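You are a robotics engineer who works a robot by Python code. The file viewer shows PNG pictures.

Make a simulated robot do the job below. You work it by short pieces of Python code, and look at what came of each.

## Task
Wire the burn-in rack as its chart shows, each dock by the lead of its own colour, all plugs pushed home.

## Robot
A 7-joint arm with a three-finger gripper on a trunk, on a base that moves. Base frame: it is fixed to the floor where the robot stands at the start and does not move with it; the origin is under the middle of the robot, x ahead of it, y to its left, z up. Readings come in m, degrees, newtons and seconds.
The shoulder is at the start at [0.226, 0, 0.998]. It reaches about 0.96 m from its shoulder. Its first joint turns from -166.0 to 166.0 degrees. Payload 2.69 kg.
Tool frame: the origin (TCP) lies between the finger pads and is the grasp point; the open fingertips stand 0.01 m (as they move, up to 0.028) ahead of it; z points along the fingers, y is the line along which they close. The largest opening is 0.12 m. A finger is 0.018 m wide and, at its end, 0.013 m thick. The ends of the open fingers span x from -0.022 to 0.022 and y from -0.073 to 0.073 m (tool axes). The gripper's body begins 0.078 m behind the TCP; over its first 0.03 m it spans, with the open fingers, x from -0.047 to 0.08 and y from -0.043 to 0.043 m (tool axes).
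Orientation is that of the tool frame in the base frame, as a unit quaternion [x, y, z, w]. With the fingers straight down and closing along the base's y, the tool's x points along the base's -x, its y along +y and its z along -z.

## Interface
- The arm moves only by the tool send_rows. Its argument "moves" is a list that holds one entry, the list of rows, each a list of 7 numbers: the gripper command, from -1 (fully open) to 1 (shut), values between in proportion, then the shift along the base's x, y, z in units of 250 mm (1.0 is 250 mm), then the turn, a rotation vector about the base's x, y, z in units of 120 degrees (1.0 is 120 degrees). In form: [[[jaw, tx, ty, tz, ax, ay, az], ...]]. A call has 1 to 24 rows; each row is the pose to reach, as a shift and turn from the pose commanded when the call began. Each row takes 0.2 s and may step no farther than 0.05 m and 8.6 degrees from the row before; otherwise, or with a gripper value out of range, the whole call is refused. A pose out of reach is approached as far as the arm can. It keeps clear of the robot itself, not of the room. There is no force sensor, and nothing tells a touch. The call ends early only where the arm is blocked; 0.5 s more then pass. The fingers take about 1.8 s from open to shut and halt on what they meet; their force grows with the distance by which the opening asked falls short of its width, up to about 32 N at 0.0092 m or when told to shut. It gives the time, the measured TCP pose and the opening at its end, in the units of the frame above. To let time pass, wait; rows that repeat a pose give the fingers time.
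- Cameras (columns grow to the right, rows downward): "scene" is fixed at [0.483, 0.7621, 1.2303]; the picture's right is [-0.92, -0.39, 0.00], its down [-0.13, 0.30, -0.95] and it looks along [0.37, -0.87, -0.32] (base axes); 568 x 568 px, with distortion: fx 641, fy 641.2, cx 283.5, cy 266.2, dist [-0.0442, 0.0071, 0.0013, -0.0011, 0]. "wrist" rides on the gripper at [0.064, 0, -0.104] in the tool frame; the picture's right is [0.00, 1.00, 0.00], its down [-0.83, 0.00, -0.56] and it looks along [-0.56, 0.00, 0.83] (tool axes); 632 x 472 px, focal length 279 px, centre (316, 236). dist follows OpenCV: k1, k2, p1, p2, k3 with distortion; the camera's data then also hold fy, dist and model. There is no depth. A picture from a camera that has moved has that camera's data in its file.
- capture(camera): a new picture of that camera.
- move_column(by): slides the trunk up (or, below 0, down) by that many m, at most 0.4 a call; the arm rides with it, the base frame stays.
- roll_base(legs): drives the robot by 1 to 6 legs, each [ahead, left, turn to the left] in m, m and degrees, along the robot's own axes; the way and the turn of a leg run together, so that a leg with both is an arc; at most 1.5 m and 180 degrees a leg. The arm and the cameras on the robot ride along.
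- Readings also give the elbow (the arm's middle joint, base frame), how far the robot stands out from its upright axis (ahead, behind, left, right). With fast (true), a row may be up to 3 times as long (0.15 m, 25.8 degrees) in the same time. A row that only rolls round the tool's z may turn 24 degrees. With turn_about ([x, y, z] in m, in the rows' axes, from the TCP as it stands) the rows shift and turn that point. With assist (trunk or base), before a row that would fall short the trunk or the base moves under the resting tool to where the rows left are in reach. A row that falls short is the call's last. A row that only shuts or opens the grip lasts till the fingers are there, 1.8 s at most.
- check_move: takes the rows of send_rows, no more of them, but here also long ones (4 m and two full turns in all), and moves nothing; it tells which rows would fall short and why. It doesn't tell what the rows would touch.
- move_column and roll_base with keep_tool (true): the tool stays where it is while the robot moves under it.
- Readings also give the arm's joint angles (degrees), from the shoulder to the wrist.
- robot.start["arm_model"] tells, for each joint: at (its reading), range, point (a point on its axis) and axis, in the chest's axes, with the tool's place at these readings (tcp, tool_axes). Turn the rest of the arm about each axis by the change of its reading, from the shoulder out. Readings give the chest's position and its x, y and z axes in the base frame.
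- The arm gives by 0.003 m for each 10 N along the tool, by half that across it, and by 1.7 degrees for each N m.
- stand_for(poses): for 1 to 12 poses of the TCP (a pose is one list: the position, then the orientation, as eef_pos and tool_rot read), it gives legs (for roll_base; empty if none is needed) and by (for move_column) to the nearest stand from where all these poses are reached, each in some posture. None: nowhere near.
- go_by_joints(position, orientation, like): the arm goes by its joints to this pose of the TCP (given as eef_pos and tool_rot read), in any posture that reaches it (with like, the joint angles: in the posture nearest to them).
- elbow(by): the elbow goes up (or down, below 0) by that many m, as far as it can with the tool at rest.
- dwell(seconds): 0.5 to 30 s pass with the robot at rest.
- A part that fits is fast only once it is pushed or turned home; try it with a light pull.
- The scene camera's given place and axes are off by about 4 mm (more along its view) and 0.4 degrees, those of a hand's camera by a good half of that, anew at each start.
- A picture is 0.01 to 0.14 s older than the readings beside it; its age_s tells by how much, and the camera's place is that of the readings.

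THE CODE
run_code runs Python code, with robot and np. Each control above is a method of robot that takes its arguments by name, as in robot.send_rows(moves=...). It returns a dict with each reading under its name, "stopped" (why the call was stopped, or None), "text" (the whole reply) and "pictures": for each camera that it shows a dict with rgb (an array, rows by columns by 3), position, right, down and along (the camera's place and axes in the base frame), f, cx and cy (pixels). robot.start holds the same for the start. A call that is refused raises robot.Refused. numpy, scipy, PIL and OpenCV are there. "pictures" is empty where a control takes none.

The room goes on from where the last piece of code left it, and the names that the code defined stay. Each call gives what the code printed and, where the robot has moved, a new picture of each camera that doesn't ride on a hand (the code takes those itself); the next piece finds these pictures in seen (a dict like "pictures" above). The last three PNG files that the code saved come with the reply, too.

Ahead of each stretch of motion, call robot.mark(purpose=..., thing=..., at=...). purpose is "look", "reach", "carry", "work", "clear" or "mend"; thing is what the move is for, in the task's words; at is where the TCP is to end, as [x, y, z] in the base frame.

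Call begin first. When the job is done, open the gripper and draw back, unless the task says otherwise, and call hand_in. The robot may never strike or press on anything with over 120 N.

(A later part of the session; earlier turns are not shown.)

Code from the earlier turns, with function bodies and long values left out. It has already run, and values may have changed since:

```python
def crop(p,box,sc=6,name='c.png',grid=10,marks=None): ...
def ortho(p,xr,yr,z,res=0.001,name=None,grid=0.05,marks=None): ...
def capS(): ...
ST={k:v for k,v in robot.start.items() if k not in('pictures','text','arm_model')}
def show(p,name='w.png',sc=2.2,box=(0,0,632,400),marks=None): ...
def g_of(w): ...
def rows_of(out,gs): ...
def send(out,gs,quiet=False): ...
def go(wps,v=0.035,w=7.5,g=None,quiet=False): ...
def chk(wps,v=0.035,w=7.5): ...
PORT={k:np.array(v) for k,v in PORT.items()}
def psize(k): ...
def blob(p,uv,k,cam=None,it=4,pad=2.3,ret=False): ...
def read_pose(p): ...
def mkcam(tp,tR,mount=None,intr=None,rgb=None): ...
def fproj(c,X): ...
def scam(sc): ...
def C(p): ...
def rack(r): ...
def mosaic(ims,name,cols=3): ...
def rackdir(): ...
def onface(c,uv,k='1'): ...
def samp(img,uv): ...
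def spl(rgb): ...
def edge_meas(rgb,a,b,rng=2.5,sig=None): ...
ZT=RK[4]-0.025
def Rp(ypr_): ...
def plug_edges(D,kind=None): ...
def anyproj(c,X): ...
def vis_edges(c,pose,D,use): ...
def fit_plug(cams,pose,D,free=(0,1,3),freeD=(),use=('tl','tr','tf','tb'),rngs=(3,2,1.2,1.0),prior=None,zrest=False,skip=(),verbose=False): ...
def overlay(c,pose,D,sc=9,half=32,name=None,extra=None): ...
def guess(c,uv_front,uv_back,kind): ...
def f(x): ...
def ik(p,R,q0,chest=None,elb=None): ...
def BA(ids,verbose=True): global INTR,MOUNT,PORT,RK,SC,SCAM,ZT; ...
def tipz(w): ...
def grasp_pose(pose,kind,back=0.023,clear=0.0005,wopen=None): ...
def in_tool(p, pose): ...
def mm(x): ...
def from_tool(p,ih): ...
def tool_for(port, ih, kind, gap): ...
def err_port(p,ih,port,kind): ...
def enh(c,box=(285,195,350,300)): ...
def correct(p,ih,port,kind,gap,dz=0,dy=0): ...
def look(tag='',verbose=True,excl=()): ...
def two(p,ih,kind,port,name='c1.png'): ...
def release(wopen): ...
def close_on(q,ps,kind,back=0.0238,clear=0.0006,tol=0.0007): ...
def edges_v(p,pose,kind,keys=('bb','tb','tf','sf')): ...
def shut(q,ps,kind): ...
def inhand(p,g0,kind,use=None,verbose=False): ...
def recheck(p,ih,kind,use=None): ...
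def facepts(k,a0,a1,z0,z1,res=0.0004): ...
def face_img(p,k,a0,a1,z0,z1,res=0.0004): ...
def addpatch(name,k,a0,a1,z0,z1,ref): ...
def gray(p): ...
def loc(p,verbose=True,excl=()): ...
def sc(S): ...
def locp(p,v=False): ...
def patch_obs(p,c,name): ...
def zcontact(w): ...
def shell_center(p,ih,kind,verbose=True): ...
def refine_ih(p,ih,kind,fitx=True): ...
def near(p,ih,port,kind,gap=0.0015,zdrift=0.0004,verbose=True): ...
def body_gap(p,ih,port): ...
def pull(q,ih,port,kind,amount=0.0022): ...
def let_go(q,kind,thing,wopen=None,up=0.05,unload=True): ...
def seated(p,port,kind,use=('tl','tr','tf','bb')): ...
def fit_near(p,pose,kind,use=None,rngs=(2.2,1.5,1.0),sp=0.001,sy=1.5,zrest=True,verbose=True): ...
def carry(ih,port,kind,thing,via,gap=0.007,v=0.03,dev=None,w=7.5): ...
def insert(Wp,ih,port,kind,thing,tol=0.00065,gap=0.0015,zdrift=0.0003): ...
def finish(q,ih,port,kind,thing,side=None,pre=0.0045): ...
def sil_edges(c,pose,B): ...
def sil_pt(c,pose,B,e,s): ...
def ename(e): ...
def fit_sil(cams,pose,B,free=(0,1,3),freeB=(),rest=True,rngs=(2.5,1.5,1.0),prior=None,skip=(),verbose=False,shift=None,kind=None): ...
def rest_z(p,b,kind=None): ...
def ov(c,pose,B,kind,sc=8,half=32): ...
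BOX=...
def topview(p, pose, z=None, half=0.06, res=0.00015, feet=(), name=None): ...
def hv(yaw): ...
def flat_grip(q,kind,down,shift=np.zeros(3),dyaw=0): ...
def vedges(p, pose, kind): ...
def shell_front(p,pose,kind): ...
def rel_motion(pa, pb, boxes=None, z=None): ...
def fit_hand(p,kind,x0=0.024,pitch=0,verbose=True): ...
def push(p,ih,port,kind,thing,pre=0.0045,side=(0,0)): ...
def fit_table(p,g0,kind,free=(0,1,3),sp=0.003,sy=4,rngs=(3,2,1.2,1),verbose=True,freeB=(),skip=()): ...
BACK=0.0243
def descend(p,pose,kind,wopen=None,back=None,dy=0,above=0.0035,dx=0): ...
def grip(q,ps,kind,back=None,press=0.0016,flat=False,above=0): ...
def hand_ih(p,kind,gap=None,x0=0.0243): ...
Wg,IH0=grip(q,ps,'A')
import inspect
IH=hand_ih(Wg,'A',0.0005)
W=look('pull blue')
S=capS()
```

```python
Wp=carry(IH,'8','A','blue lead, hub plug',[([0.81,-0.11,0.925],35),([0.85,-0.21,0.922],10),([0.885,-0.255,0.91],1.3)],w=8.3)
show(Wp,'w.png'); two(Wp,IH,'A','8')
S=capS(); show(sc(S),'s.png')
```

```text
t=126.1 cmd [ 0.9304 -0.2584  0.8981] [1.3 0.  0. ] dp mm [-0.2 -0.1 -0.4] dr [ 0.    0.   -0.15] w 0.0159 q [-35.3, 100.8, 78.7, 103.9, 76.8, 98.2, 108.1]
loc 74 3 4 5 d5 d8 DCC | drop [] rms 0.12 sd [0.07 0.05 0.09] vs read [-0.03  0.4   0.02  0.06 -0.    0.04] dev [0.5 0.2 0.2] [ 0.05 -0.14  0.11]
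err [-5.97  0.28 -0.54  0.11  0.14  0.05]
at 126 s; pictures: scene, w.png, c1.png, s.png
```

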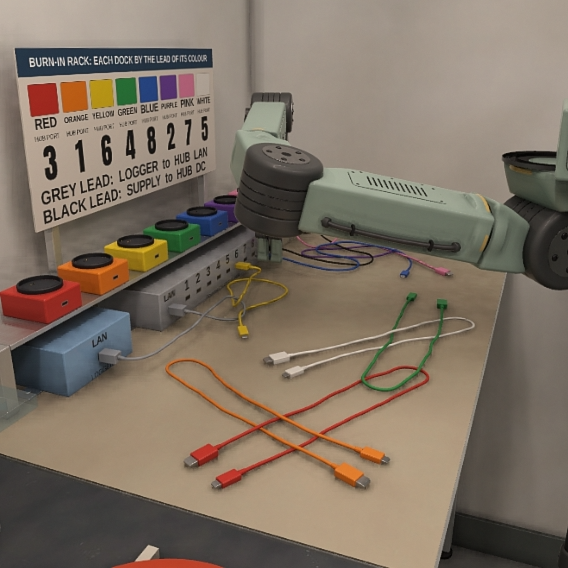

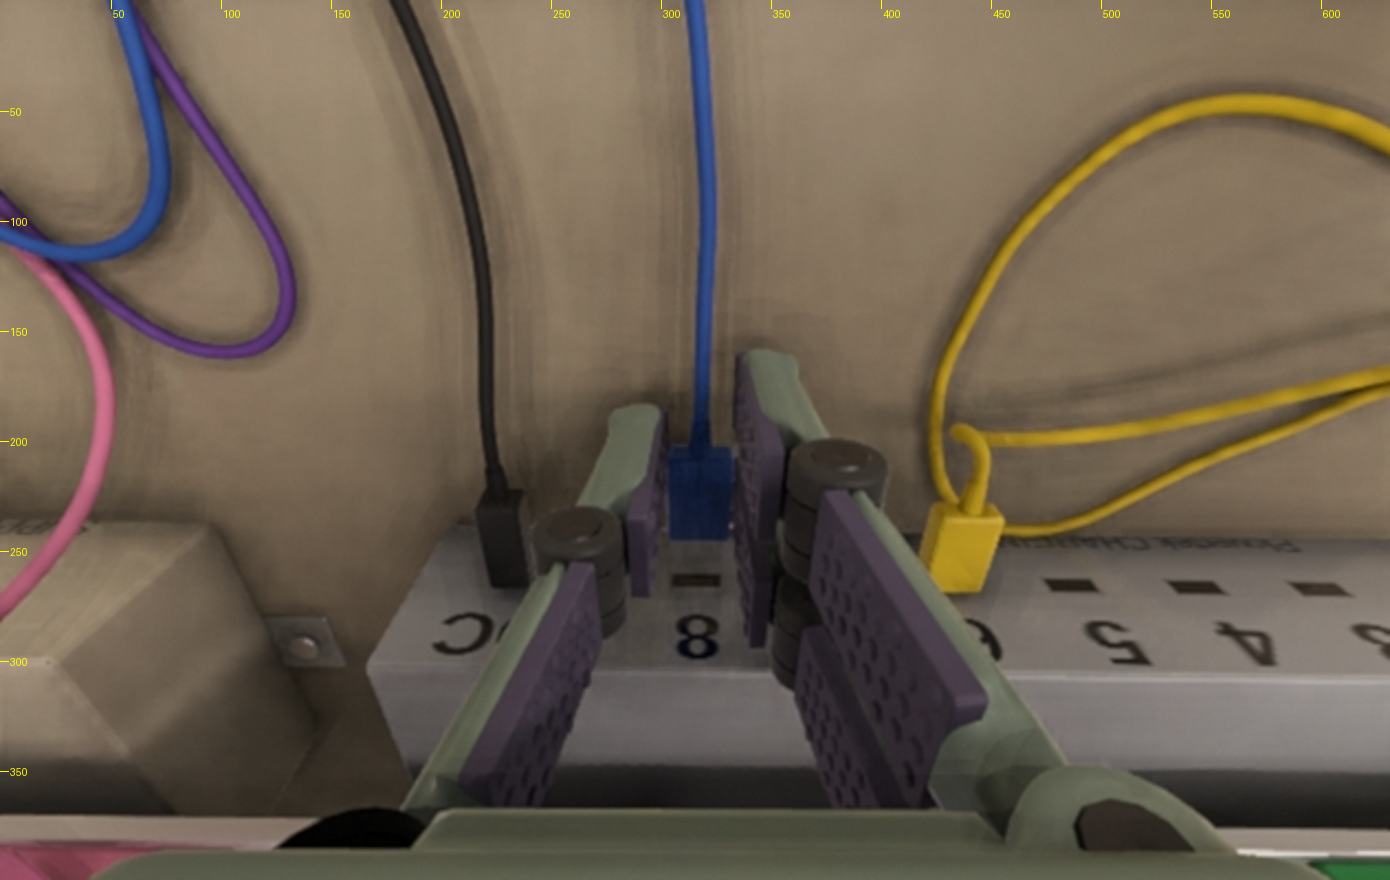

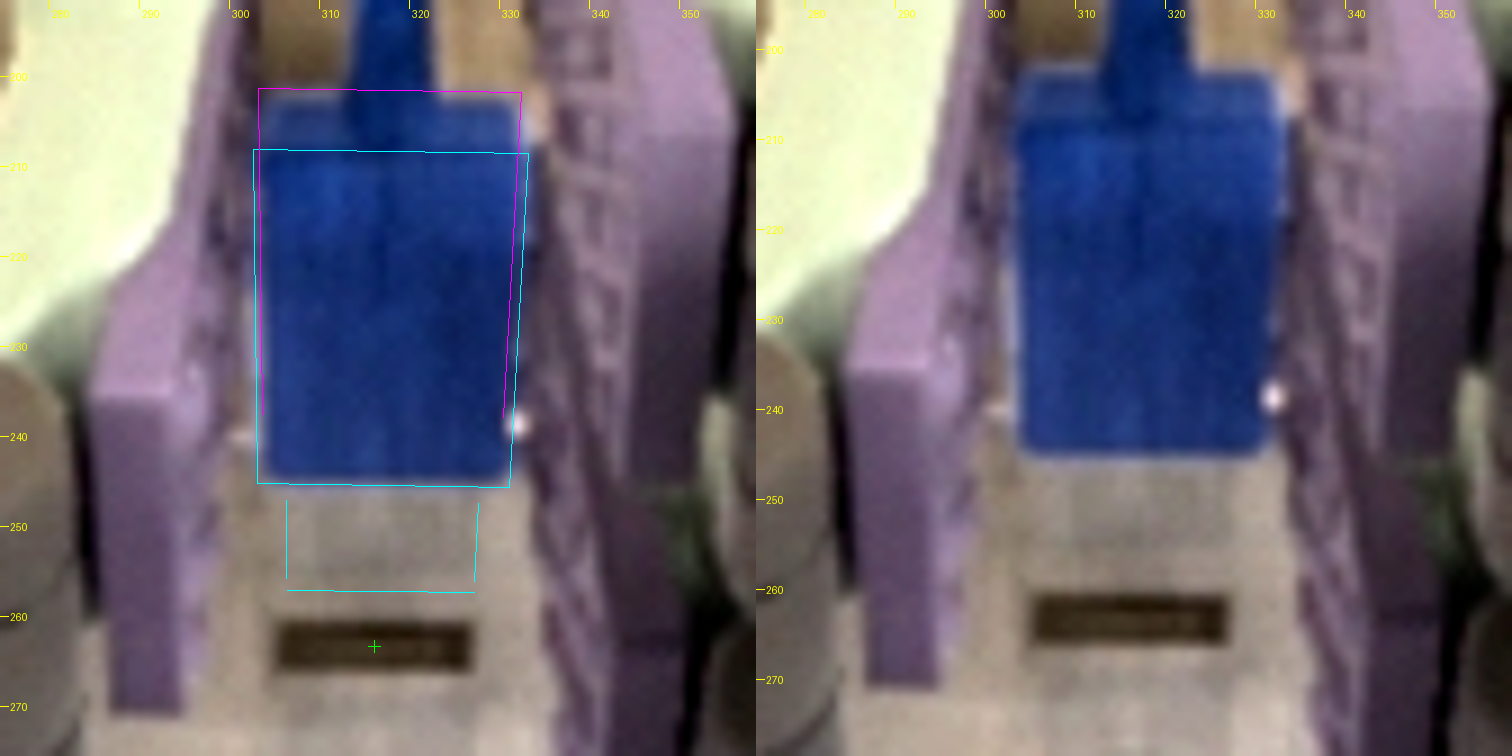

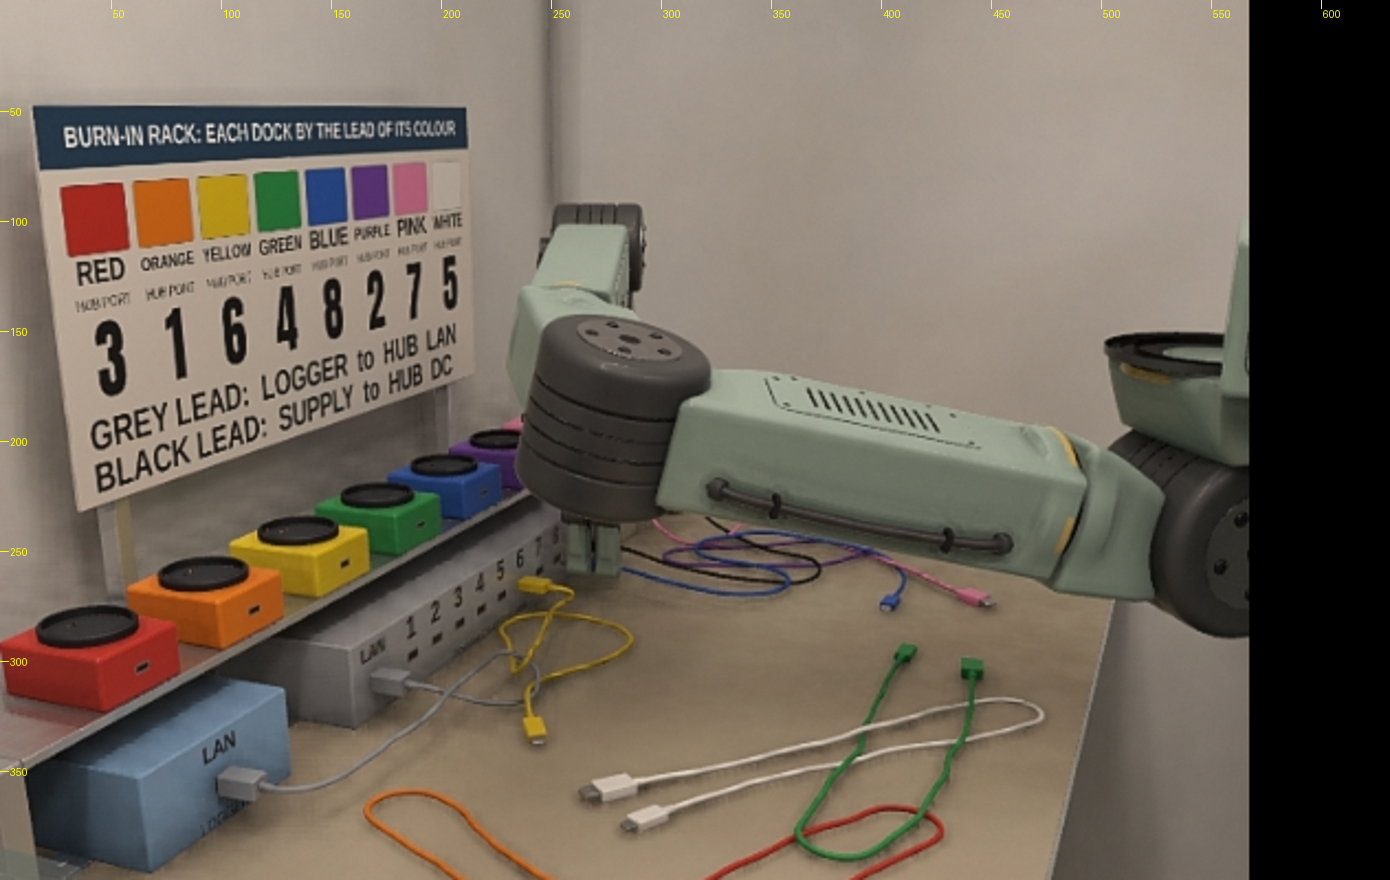

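```python
Wn,Wa,Wb=insert(Wp,IH,'8','A','blue lead, hub plug',zdrift=0.0001)
```

```text
t=127.0 cmd [ 0.9349 -0.2587  0.8986] [1.3 0.  0. ] dp mm [0.4 1.1 1.7] dr [ 0.    0.   -0.04] w 0.0159 q [-35.0, 100.9, 78.7, 103.0, 76.8, 98.3, 108.5]
loc 75 3 4 5 d5 d6 d8 DCC | drop [] rms 0.09 sd [0.06 0.04 0.08] vs read [-0.23 -0.68  0.03  0.01  0.01  0.06] dev [0.1 0.1 1.1] [ 0.02 -0.05  0.17]
err [-1.95 -0.1   0.78  0.17  0.05  0.02]
at 127 s; pictures: scene, c1.png
```

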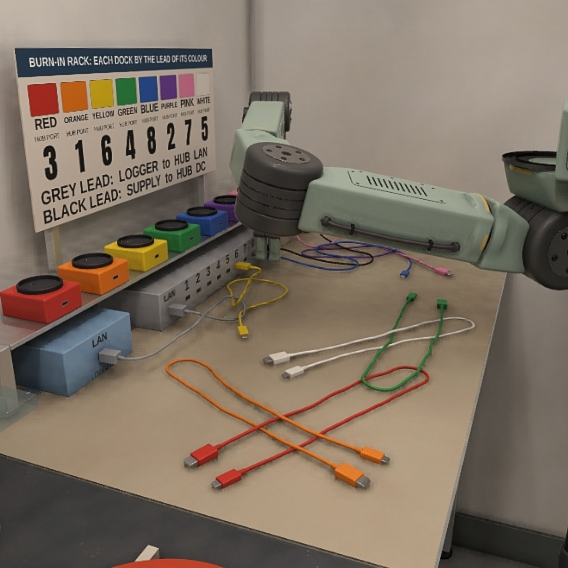

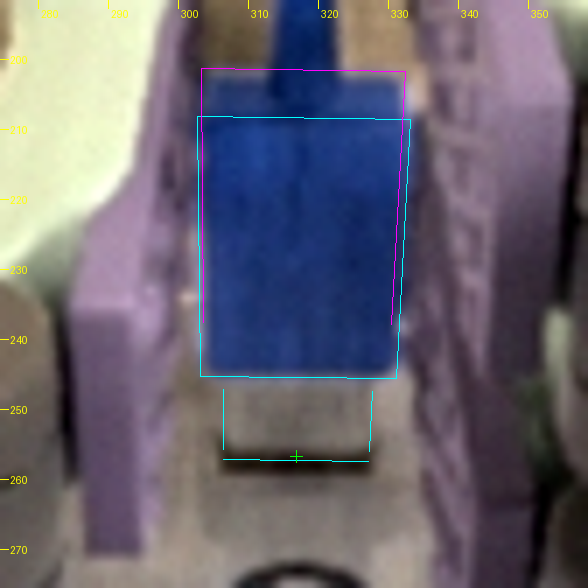

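```python
Wa,Wb=finish(Wn,IH,'8','A','blue lead, hub plug',side=(0.0001,-0.0007))
```

```text
t=128.7 cmd [ 0.9509 -0.2584  0.8979] [1.3 0.  0. ] dp mm [-5.5 -1.1  1.6] dr [-0.01  0.46 -0.26] w 0.0159 q [-33.9, 100.7, 79.3, 100.1, 77.1, 98.7, 110.5]
loc 76 4 5 d5 d6 d8 DCC DCM | drop [] rms 0.14 sd [0.05 0.06 0.07] vs read [ 0.33  0.75  0.68  0.06 -0.03  0.09] dev [-4.7 -0.1  1.5] [ 0.06  0.36 -0.03]
body gap 0.42 mm slip -0.09 err [ 9.08 -0.25  0.2  -0.03 -0.36  0.06]
t=129.6 cmd [ 0.944  -0.2585  0.8979] [1.3 0.  0. ] dp mm [ 1.  -1.   1.1] dr [ 0.01 -0.57  0.08] w 0.0159 q [-34.4, 100.8, 79.1, 101.4, 77.7, 98.0, 109.8]
loc 77 4 5 d5 d6 d8 DCC DCM | drop [] rms 0.12 sd [0.05 0.05 0.07] vs read [ 0.23  0.34  0.06 -0.06 -0.01 -0.  ] dev [ 1.8 -0.1  0.9] [-0.06 -0.65  0.14]
after pull: body gap 0.41 mm err [ 9.09 -0.22  0.24  0.14  0.65 -0.07]
at 130 s; pictures: scene, c1.png
```

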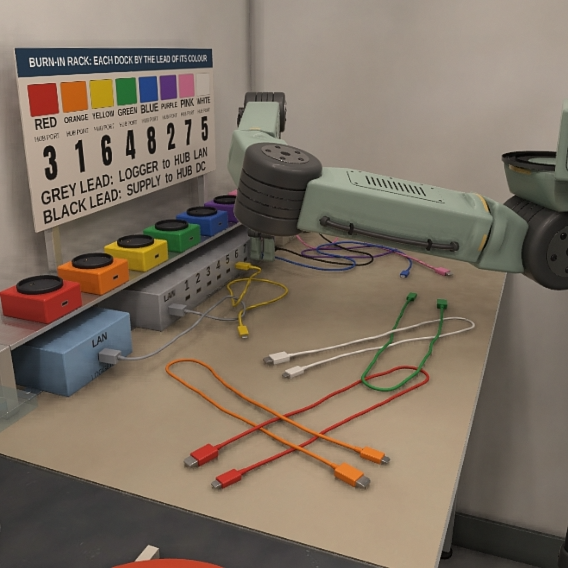

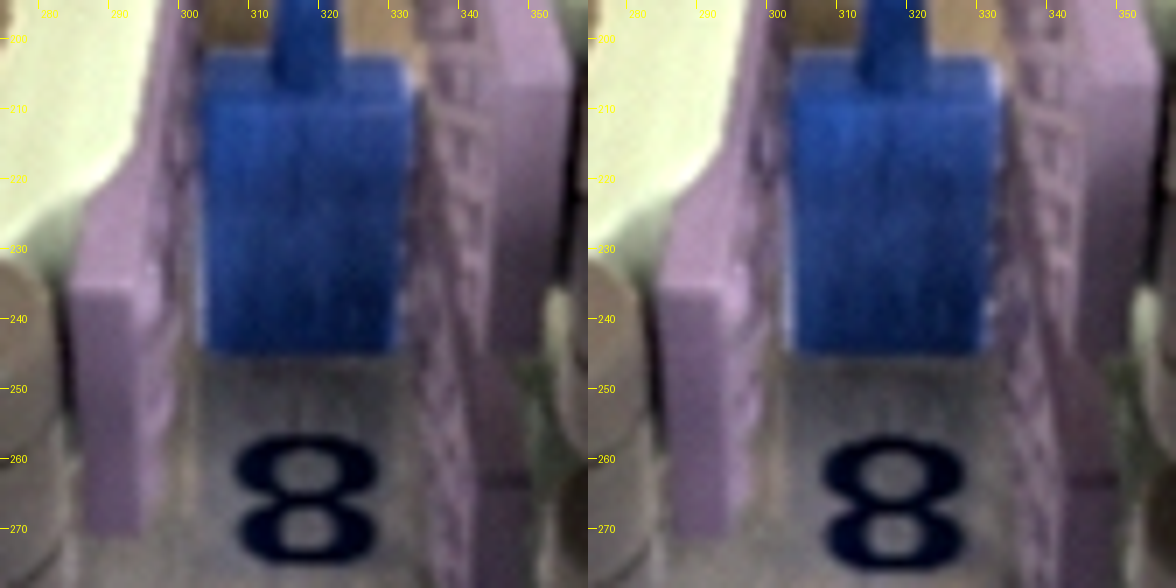

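```python
Wr=let_go(Wb,'A','blue lead, hub plug',up=0.06); seated(Wr,'8','A'); show(Wr,'w.png')
S=capS(); ortho(sc(S),(0.5,1.05),(-0.65,0.38),ZT+0.003,0.0008,'o.png'); crop(enh(sc(S)),(250,205,470,305),6,'c1.png')
```

```text
loc 78 2 3 4 5 green d2 d3 d5 d8 | drop [] rms 0.06 sd [0.1  0.07 0.16] vs read [ 0.66 -0.11 -0.36  0.03  0.05 -0.04] dev [0.1 0.4 0.7] [0.19 0.05 0.17]
   [(0, 'tl', 0.81), (0, 'tl', -0.19), (0, 'tr', -0.78), (0, 'tr', 0.19), (0, 'tf', 0.12), (0, 'bb', -0.16)]
8 seated gap 0.04 side -0.07 yaw 0.4 e 0.48
at 131 s; pictures: scene, w.png, o.png, c1.png
```

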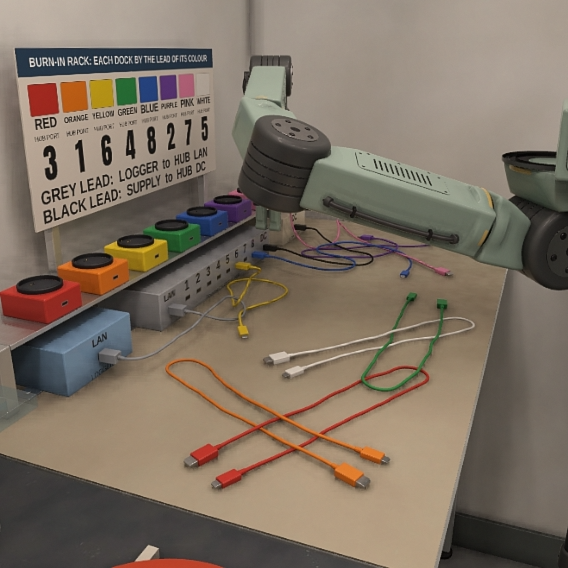

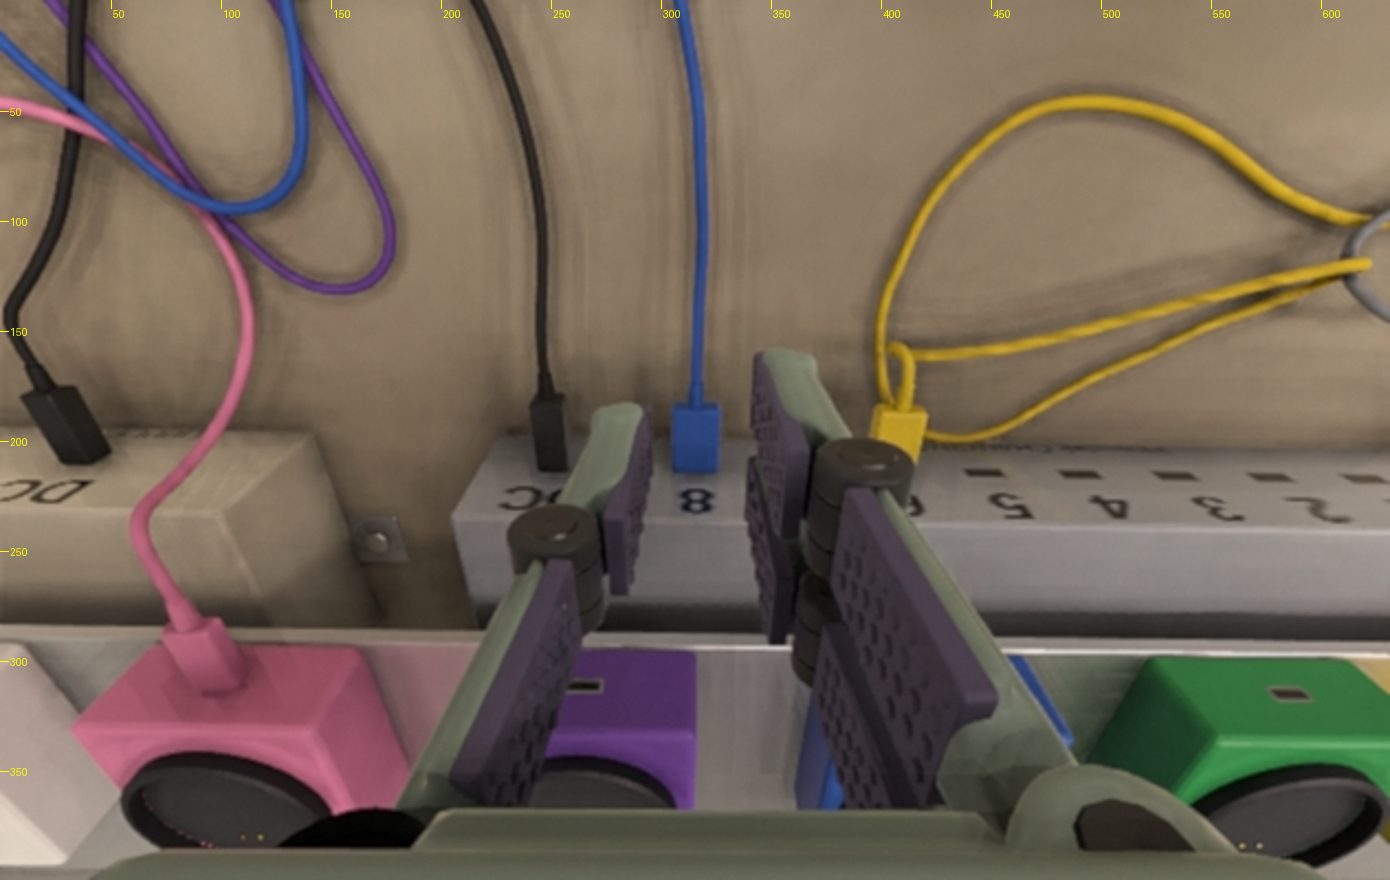

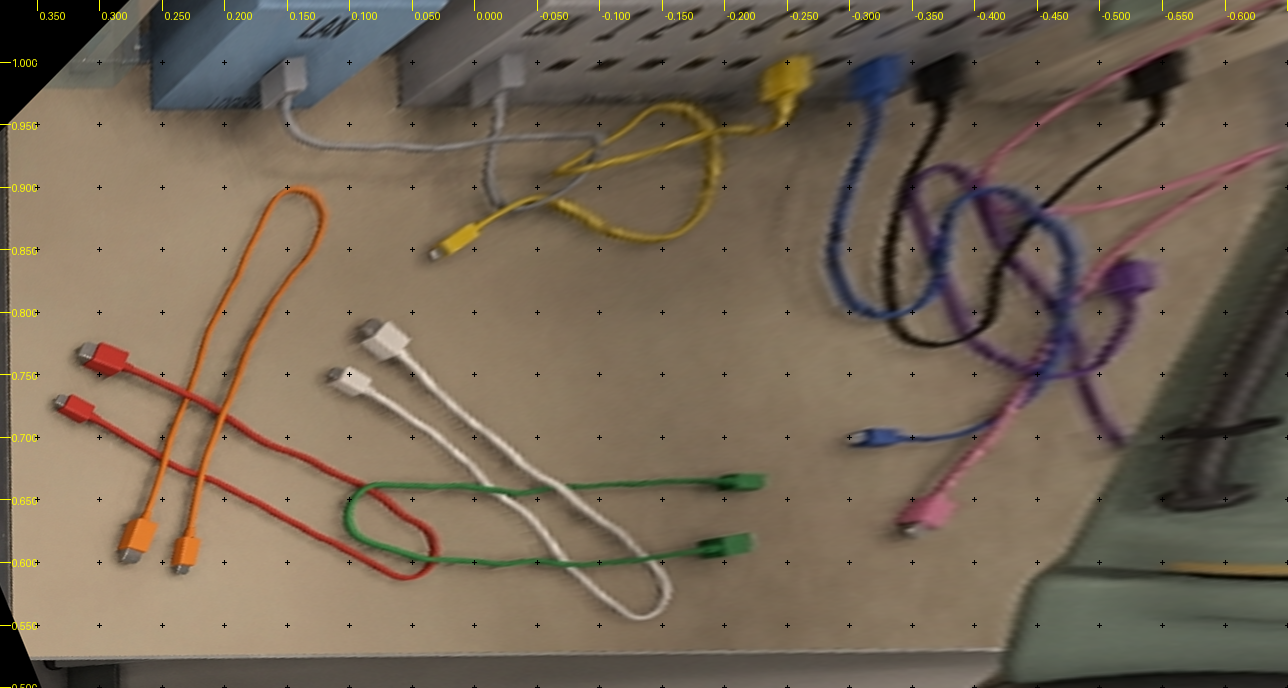

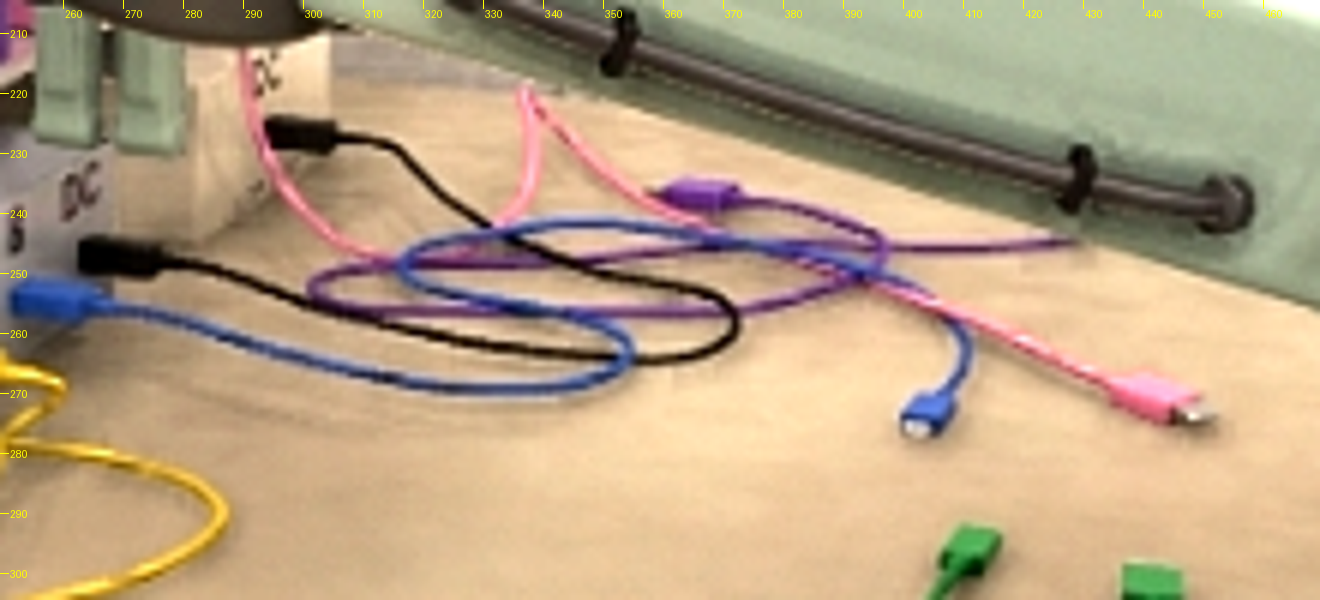

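```python
c=sc(S); crop(enh(c),(425,255,465,285),25,'c1.png')
g0=guess(c,(446.3,269.5),(437.5,266.8),'A'); print(g0)
gp,gy,wo=grasp_pose(g0,'A'); print(gp,gy)
chk([([0.86,-0.28,0.965],30),([0.72,-0.34,0.96],110),(gp+[0,0,0.055],gy),(gp,gy)])
```

```text
len 0.0197
[  0.6316  -0.3578   0.8527 152.2326   0.       0.    ]
[ 0.652  -0.3685  0.8772] 152.2325816483451
every row is in reach
at 131 s; pictures: scene, c1.png
```

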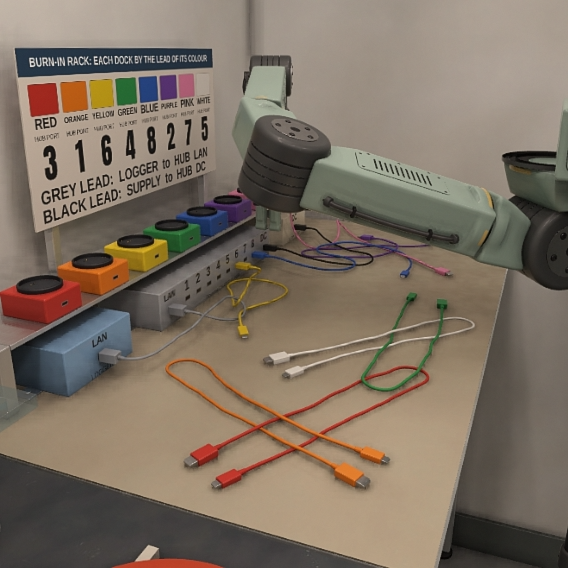

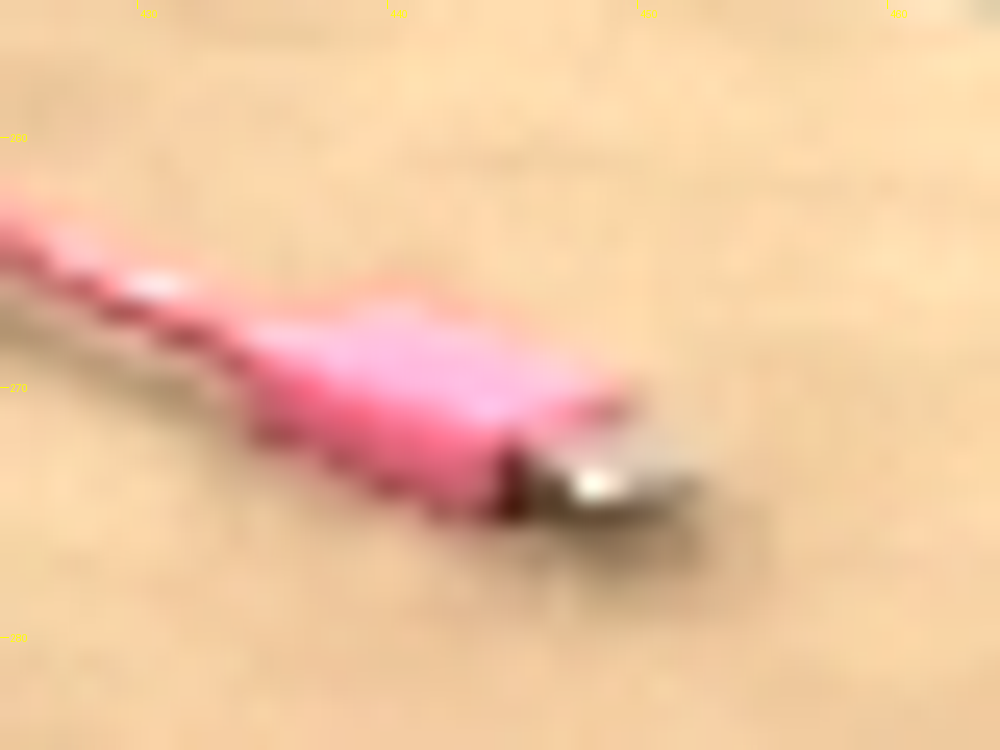

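```python
g0=guess(c,(447,270.7),(437.5,267.3),'A'); g0[3]=146
gp,gy,wo=grasp_pose(g0,'A',back=BACK)
robot.mark(purpose='reach',thing='pink lead, hub plug',at=list(map(float,gp)))
go([([0.87,-0.275,0.965],22),([0.73,-0.335,0.955],105),(gp+[0,0,0.05],gy)],g=g_of(0.025),v=0.035,w=8.3)
W=look('hover pink A'); show(W,'w.png')
P0,_,e=fit_table(W,g0,'A',sp=0.006,sy=8,rngs=(6,4,2,1.2,1)); print(P0,e)
mosaic([ov(enh(C(W)),P0,BOX['A'],'A',8,42),topview(W,P0,feet=[(0,0,0.025)],res=0.00018)],'c1.png',2)
```

```text
len 0.0229
t=136.0 cmd [ 0.6495 -0.3651  0.9272] [146.   0.   0.] dp mm [-2.1  0.5  0.6] dr [ 0.11 -0.03  0.17] w 0.0249 q [-18.2, 111.2, 67.2, 133.0, 59.3, 91.1, -85.6]
loc 79  | drop [] rms 0.00 sd [0.5 0.5 0.5] vs read [0. 0. 0. 0. 0. 0.] dev [-1.9 -0.   0.6] [ 0.13 -0.03  0.3 ]
   0x:RT=0.02 0x:RT=0.17 0x:LT=-0.04 0x:LT=-0.12 0y:BD=-0.13 0y:BD=-0.31 0y:FT=0.02 0y:FT=0.39 sd [0.15 0.22 0.91] shift [[0.0, 0.0]]
[  0.6285  -0.3507   0.8527 145.3641   0.       0.    ] 0.19644351025364837
at 136 s; pictures: scene, w.png, c1.png
```

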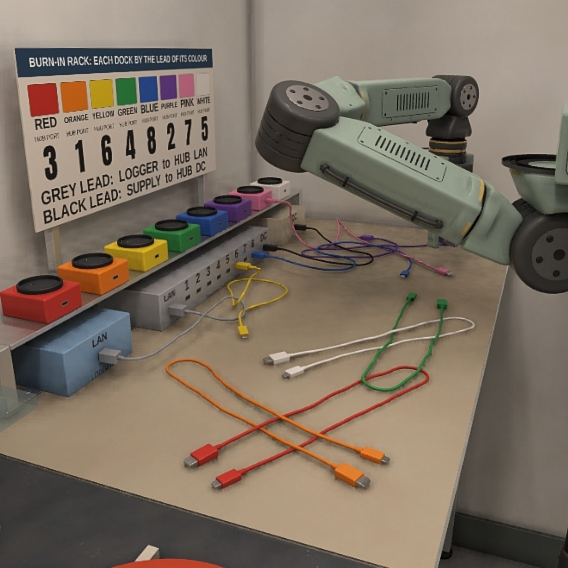

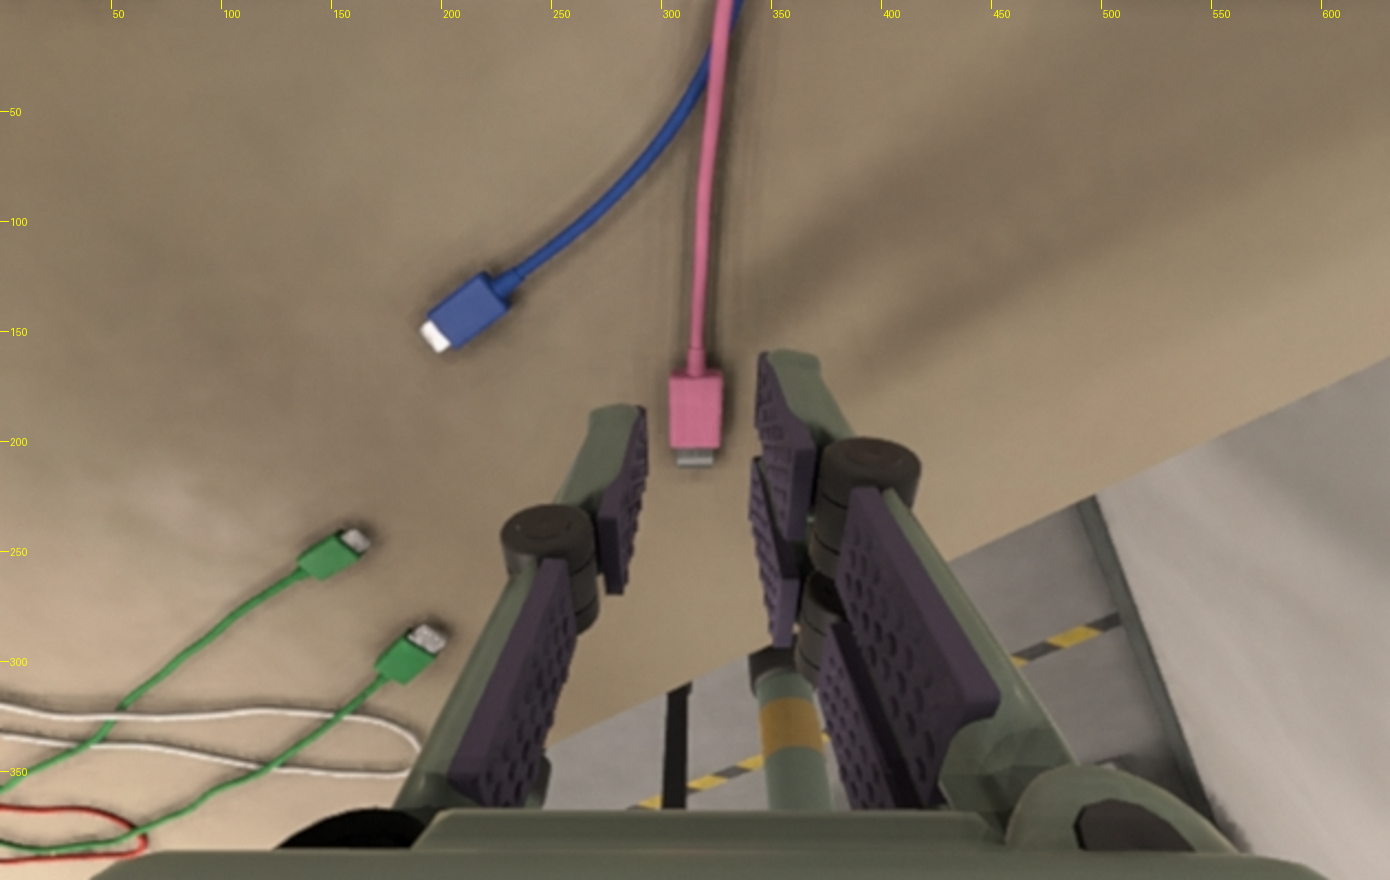

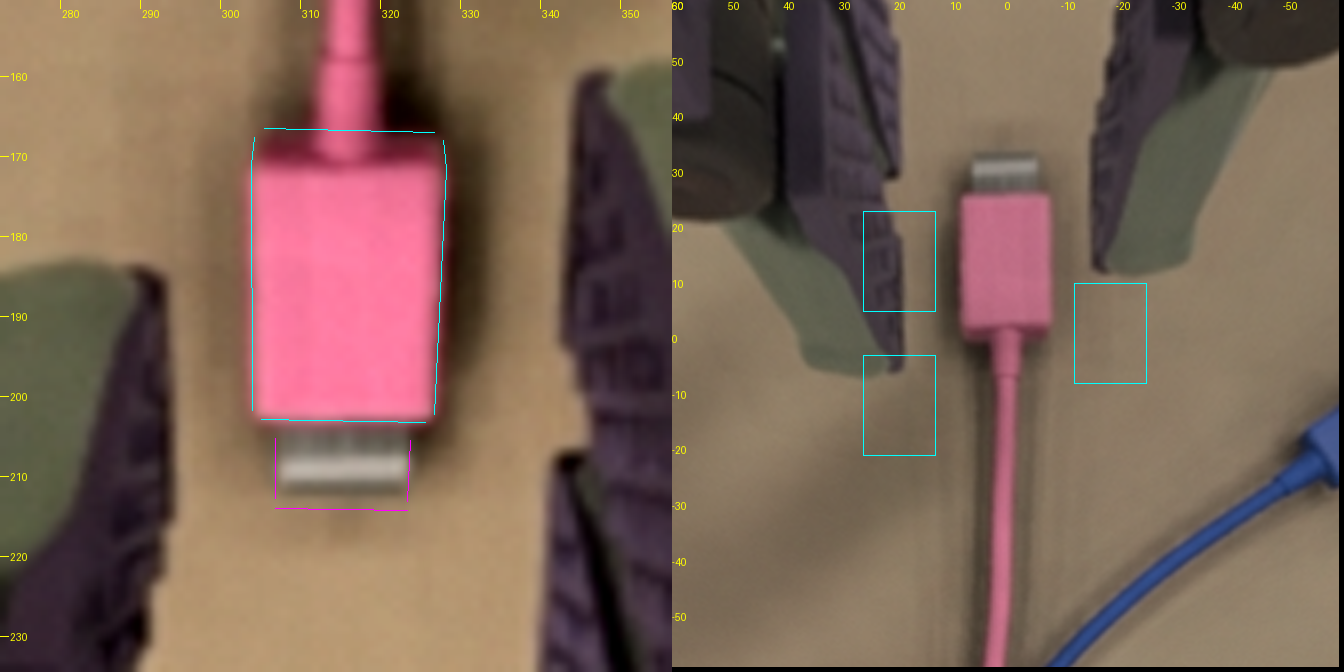

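```python
Wq,Ps=descend(W,P0,'A')
r=fit_sil([C(W),C(Wq)],Ps,BOX['A'],free=(0,1,2,3,4,5),kind='A',verbose=True,rngs=(2,1.2,1),prior=(Ps,np.array([.002,.002,.002,3,8,15])))
print(r[0],r[2]); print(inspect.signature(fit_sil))
mosaic([ov(enh(C(Wq)),Ps,BOX['A'],'A',8,42),crop(enh(C(Wq)),(275,185,359,269),8,None)],'c1.png',2)
crop(enh(sc(capS())),(415,245,475,290),16,'c2.png')
```

```text
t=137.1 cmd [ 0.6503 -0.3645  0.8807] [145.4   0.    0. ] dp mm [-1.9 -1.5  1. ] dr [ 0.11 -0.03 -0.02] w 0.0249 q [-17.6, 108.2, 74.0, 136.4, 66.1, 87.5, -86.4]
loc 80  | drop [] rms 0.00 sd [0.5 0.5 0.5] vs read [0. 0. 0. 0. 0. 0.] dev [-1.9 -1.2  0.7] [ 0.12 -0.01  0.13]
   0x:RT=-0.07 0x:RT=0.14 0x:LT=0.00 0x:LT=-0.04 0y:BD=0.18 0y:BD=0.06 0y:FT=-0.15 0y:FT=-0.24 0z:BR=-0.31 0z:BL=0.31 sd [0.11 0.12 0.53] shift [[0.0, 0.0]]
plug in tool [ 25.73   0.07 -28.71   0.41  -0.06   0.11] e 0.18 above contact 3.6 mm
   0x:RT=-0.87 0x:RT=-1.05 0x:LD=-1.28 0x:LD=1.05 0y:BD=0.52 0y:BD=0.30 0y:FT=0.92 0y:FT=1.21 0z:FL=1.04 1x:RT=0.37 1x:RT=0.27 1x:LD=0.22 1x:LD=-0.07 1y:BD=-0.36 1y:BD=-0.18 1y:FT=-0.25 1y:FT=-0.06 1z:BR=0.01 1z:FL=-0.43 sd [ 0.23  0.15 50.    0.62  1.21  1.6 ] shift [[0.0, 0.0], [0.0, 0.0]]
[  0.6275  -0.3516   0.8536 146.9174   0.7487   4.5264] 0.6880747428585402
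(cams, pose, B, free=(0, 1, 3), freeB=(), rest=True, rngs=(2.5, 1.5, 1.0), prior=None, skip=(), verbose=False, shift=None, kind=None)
at 137 s; pictures: scene, c1.png, c2.png
```

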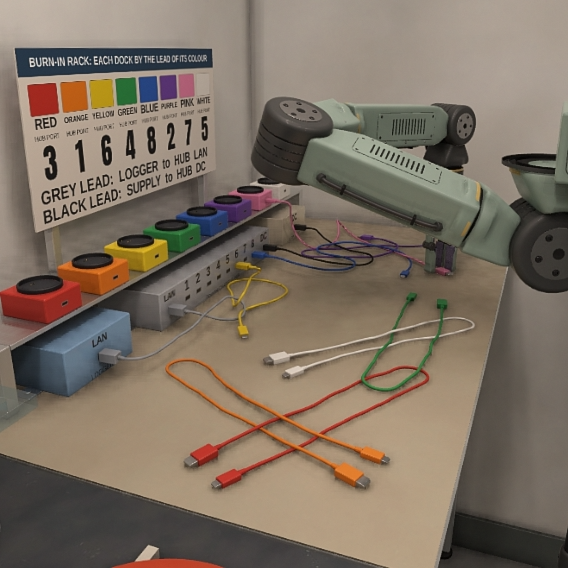

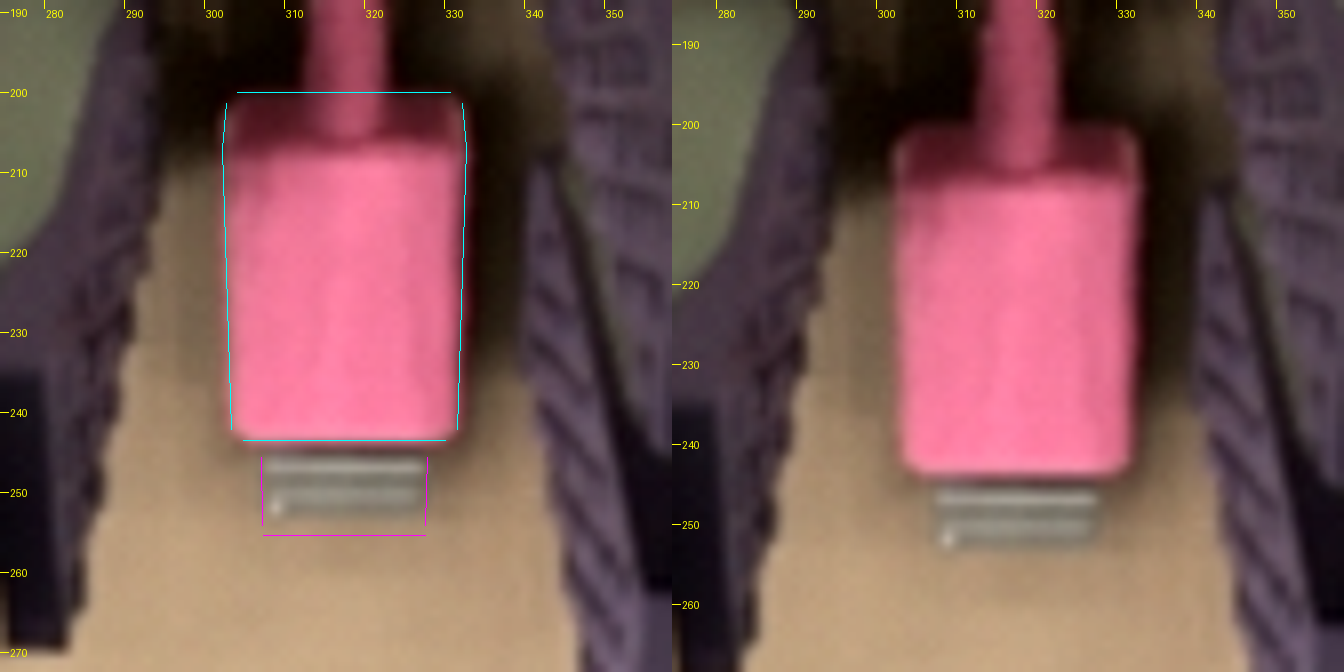

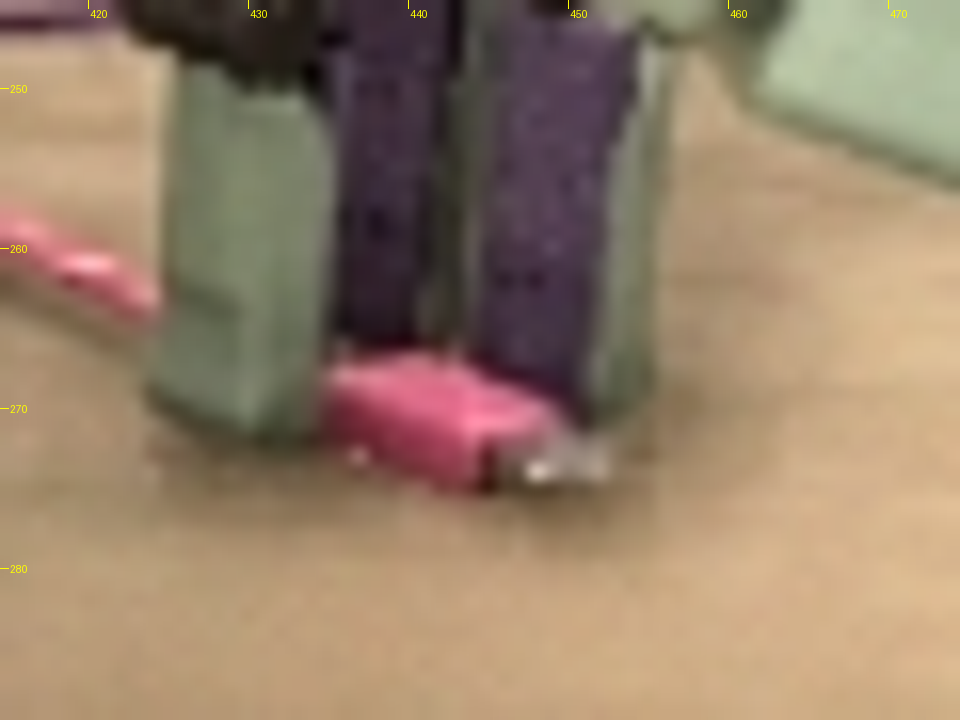

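```python
Wg,IH0=grip(Wq,Ps,'A',flat=True)
IH=hand_ih(Wg,'A',0.0002)
```

```text
t=139.4 cmd [ 0.6497 -0.364   0.8741] [145.4   0.    0. ] dp mm [-2.1 -1.   4. ] dr [-0.   -0.    0.09] w 0.0158 q [-17.6, 108.0, 74.5, 136.7, 66.6, 87.1, -86.5]
loc 81  | drop [] rms 0.00 sd [0.5 0.5 0.5] vs read [0. 0. 0. 0. 0. 0.] dev [-1.2 -1.1  3.3] [ 0.03 -0.    0.2 ]
tip gap 0.26 by reading before: 4.12, commanded down 5.72
   0x:RT=0.10 0x:RT=-0.16 0x:LT=-0.03 0x:LT=0.04 0y:BD=-0.16 0y:BD=-0.05 0y:FT=0.10 0y:FT=0.12 sd [0.11 0.12 0.56] shift [[0.0, 0.0]]
in hand [ 24.89  -0.36 -24.8   -0.91  -0.01   0.02] e 0.11
edges {'bb': array([202.12,  23.05]), 'tb': array([209.55,  19.5 ]), 'tf': array([246.27,  31.68])}
   0x:RT=0.11 0x:RT=-0.15 0x:LT=-0.03 0x:LT=0.04 0y:BD=-0.17 0y:BD=-0.06 0y:FT=0.11 0y:FT=0.13 sd [0.11 0.12 0.56] shift [[0.0, 0.0]]
in hand [ 24.86  -0.37 -24.75  -0.92  -0.01   0.02] e 0.11
shell centre y -0.71 mm at x 30.1, width 11.40, strength 12
ih [ 24.51  -0.44 -24.75  -1.45   0.     0.  ]
at 139 s; pictures: scene, g.png
```

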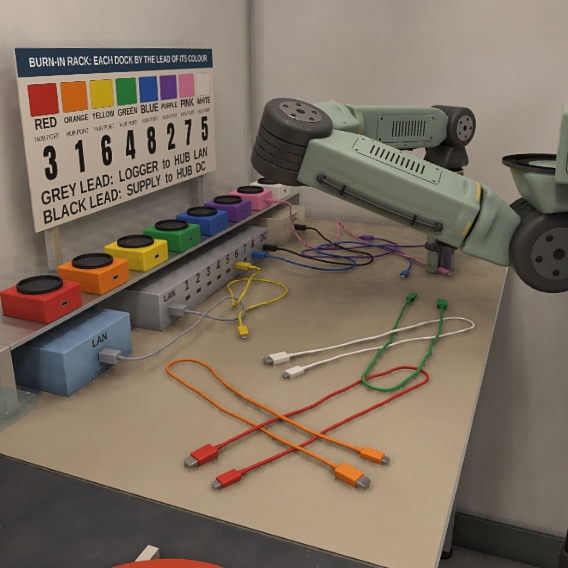

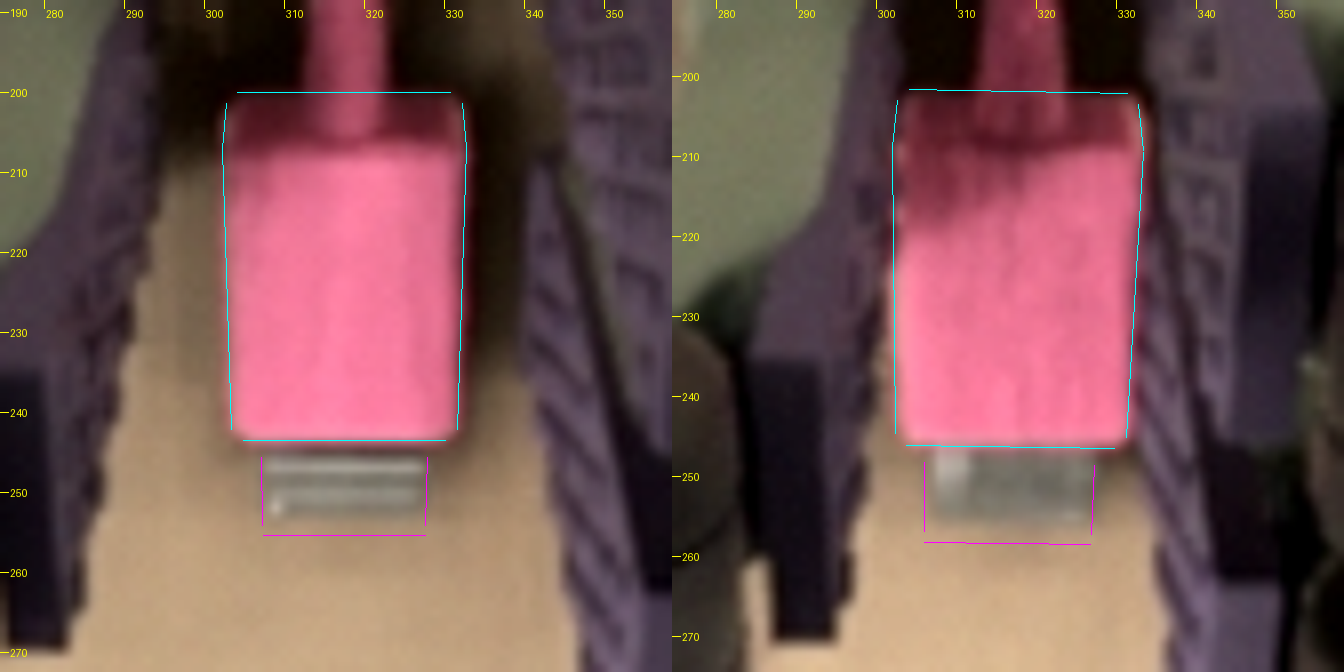

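```python
IH[1]=-0.00024; IH[3]=-0.8; IH[2]=-0.0249
Wp=carry(IH,'7','A','pink lead, hub plug',[([0.648,-0.36,0.893],143),([0.67,-0.315,0.922],112),([0.745,-0.26,0.93],62),([0.83,-0.228,0.922],18),([0.885,-0.2245,0.908],1.4)],w=8.3)
show(Wp,'w.png'); two(Wp,IH,'A','7')
S=capS(); crop(enh(sc(S)),(250,205,470,305),6,'c2.png')
```

```text
t=145.2 cmd [ 0.9298 -0.2244  0.898 ] [1.4 0.  0. ] dp mm [-1.9  0.7 -0.6] dr [ 0.23 -0.11  0.23] w 0.0158 q [-40.6, 102.3, 78.9, 106.0, 75.1, 97.2, 110.8]
loc 82 2 3 4 d3 d7 DCD DCC DCM | drop [] rms 0.13 sd [0.04 0.06 0.07] vs read [ 0.4  -0.36  0.72  0.    0.02  0.05] dev [-0.9  0.5 -0.2] [ 0.22 -0.12  0.4 ]
err [-7.31  0.82 -0.92  0.4   0.13  0.22]
at 145 s; pictures: scene, w.png, c1.png, c2.png
```

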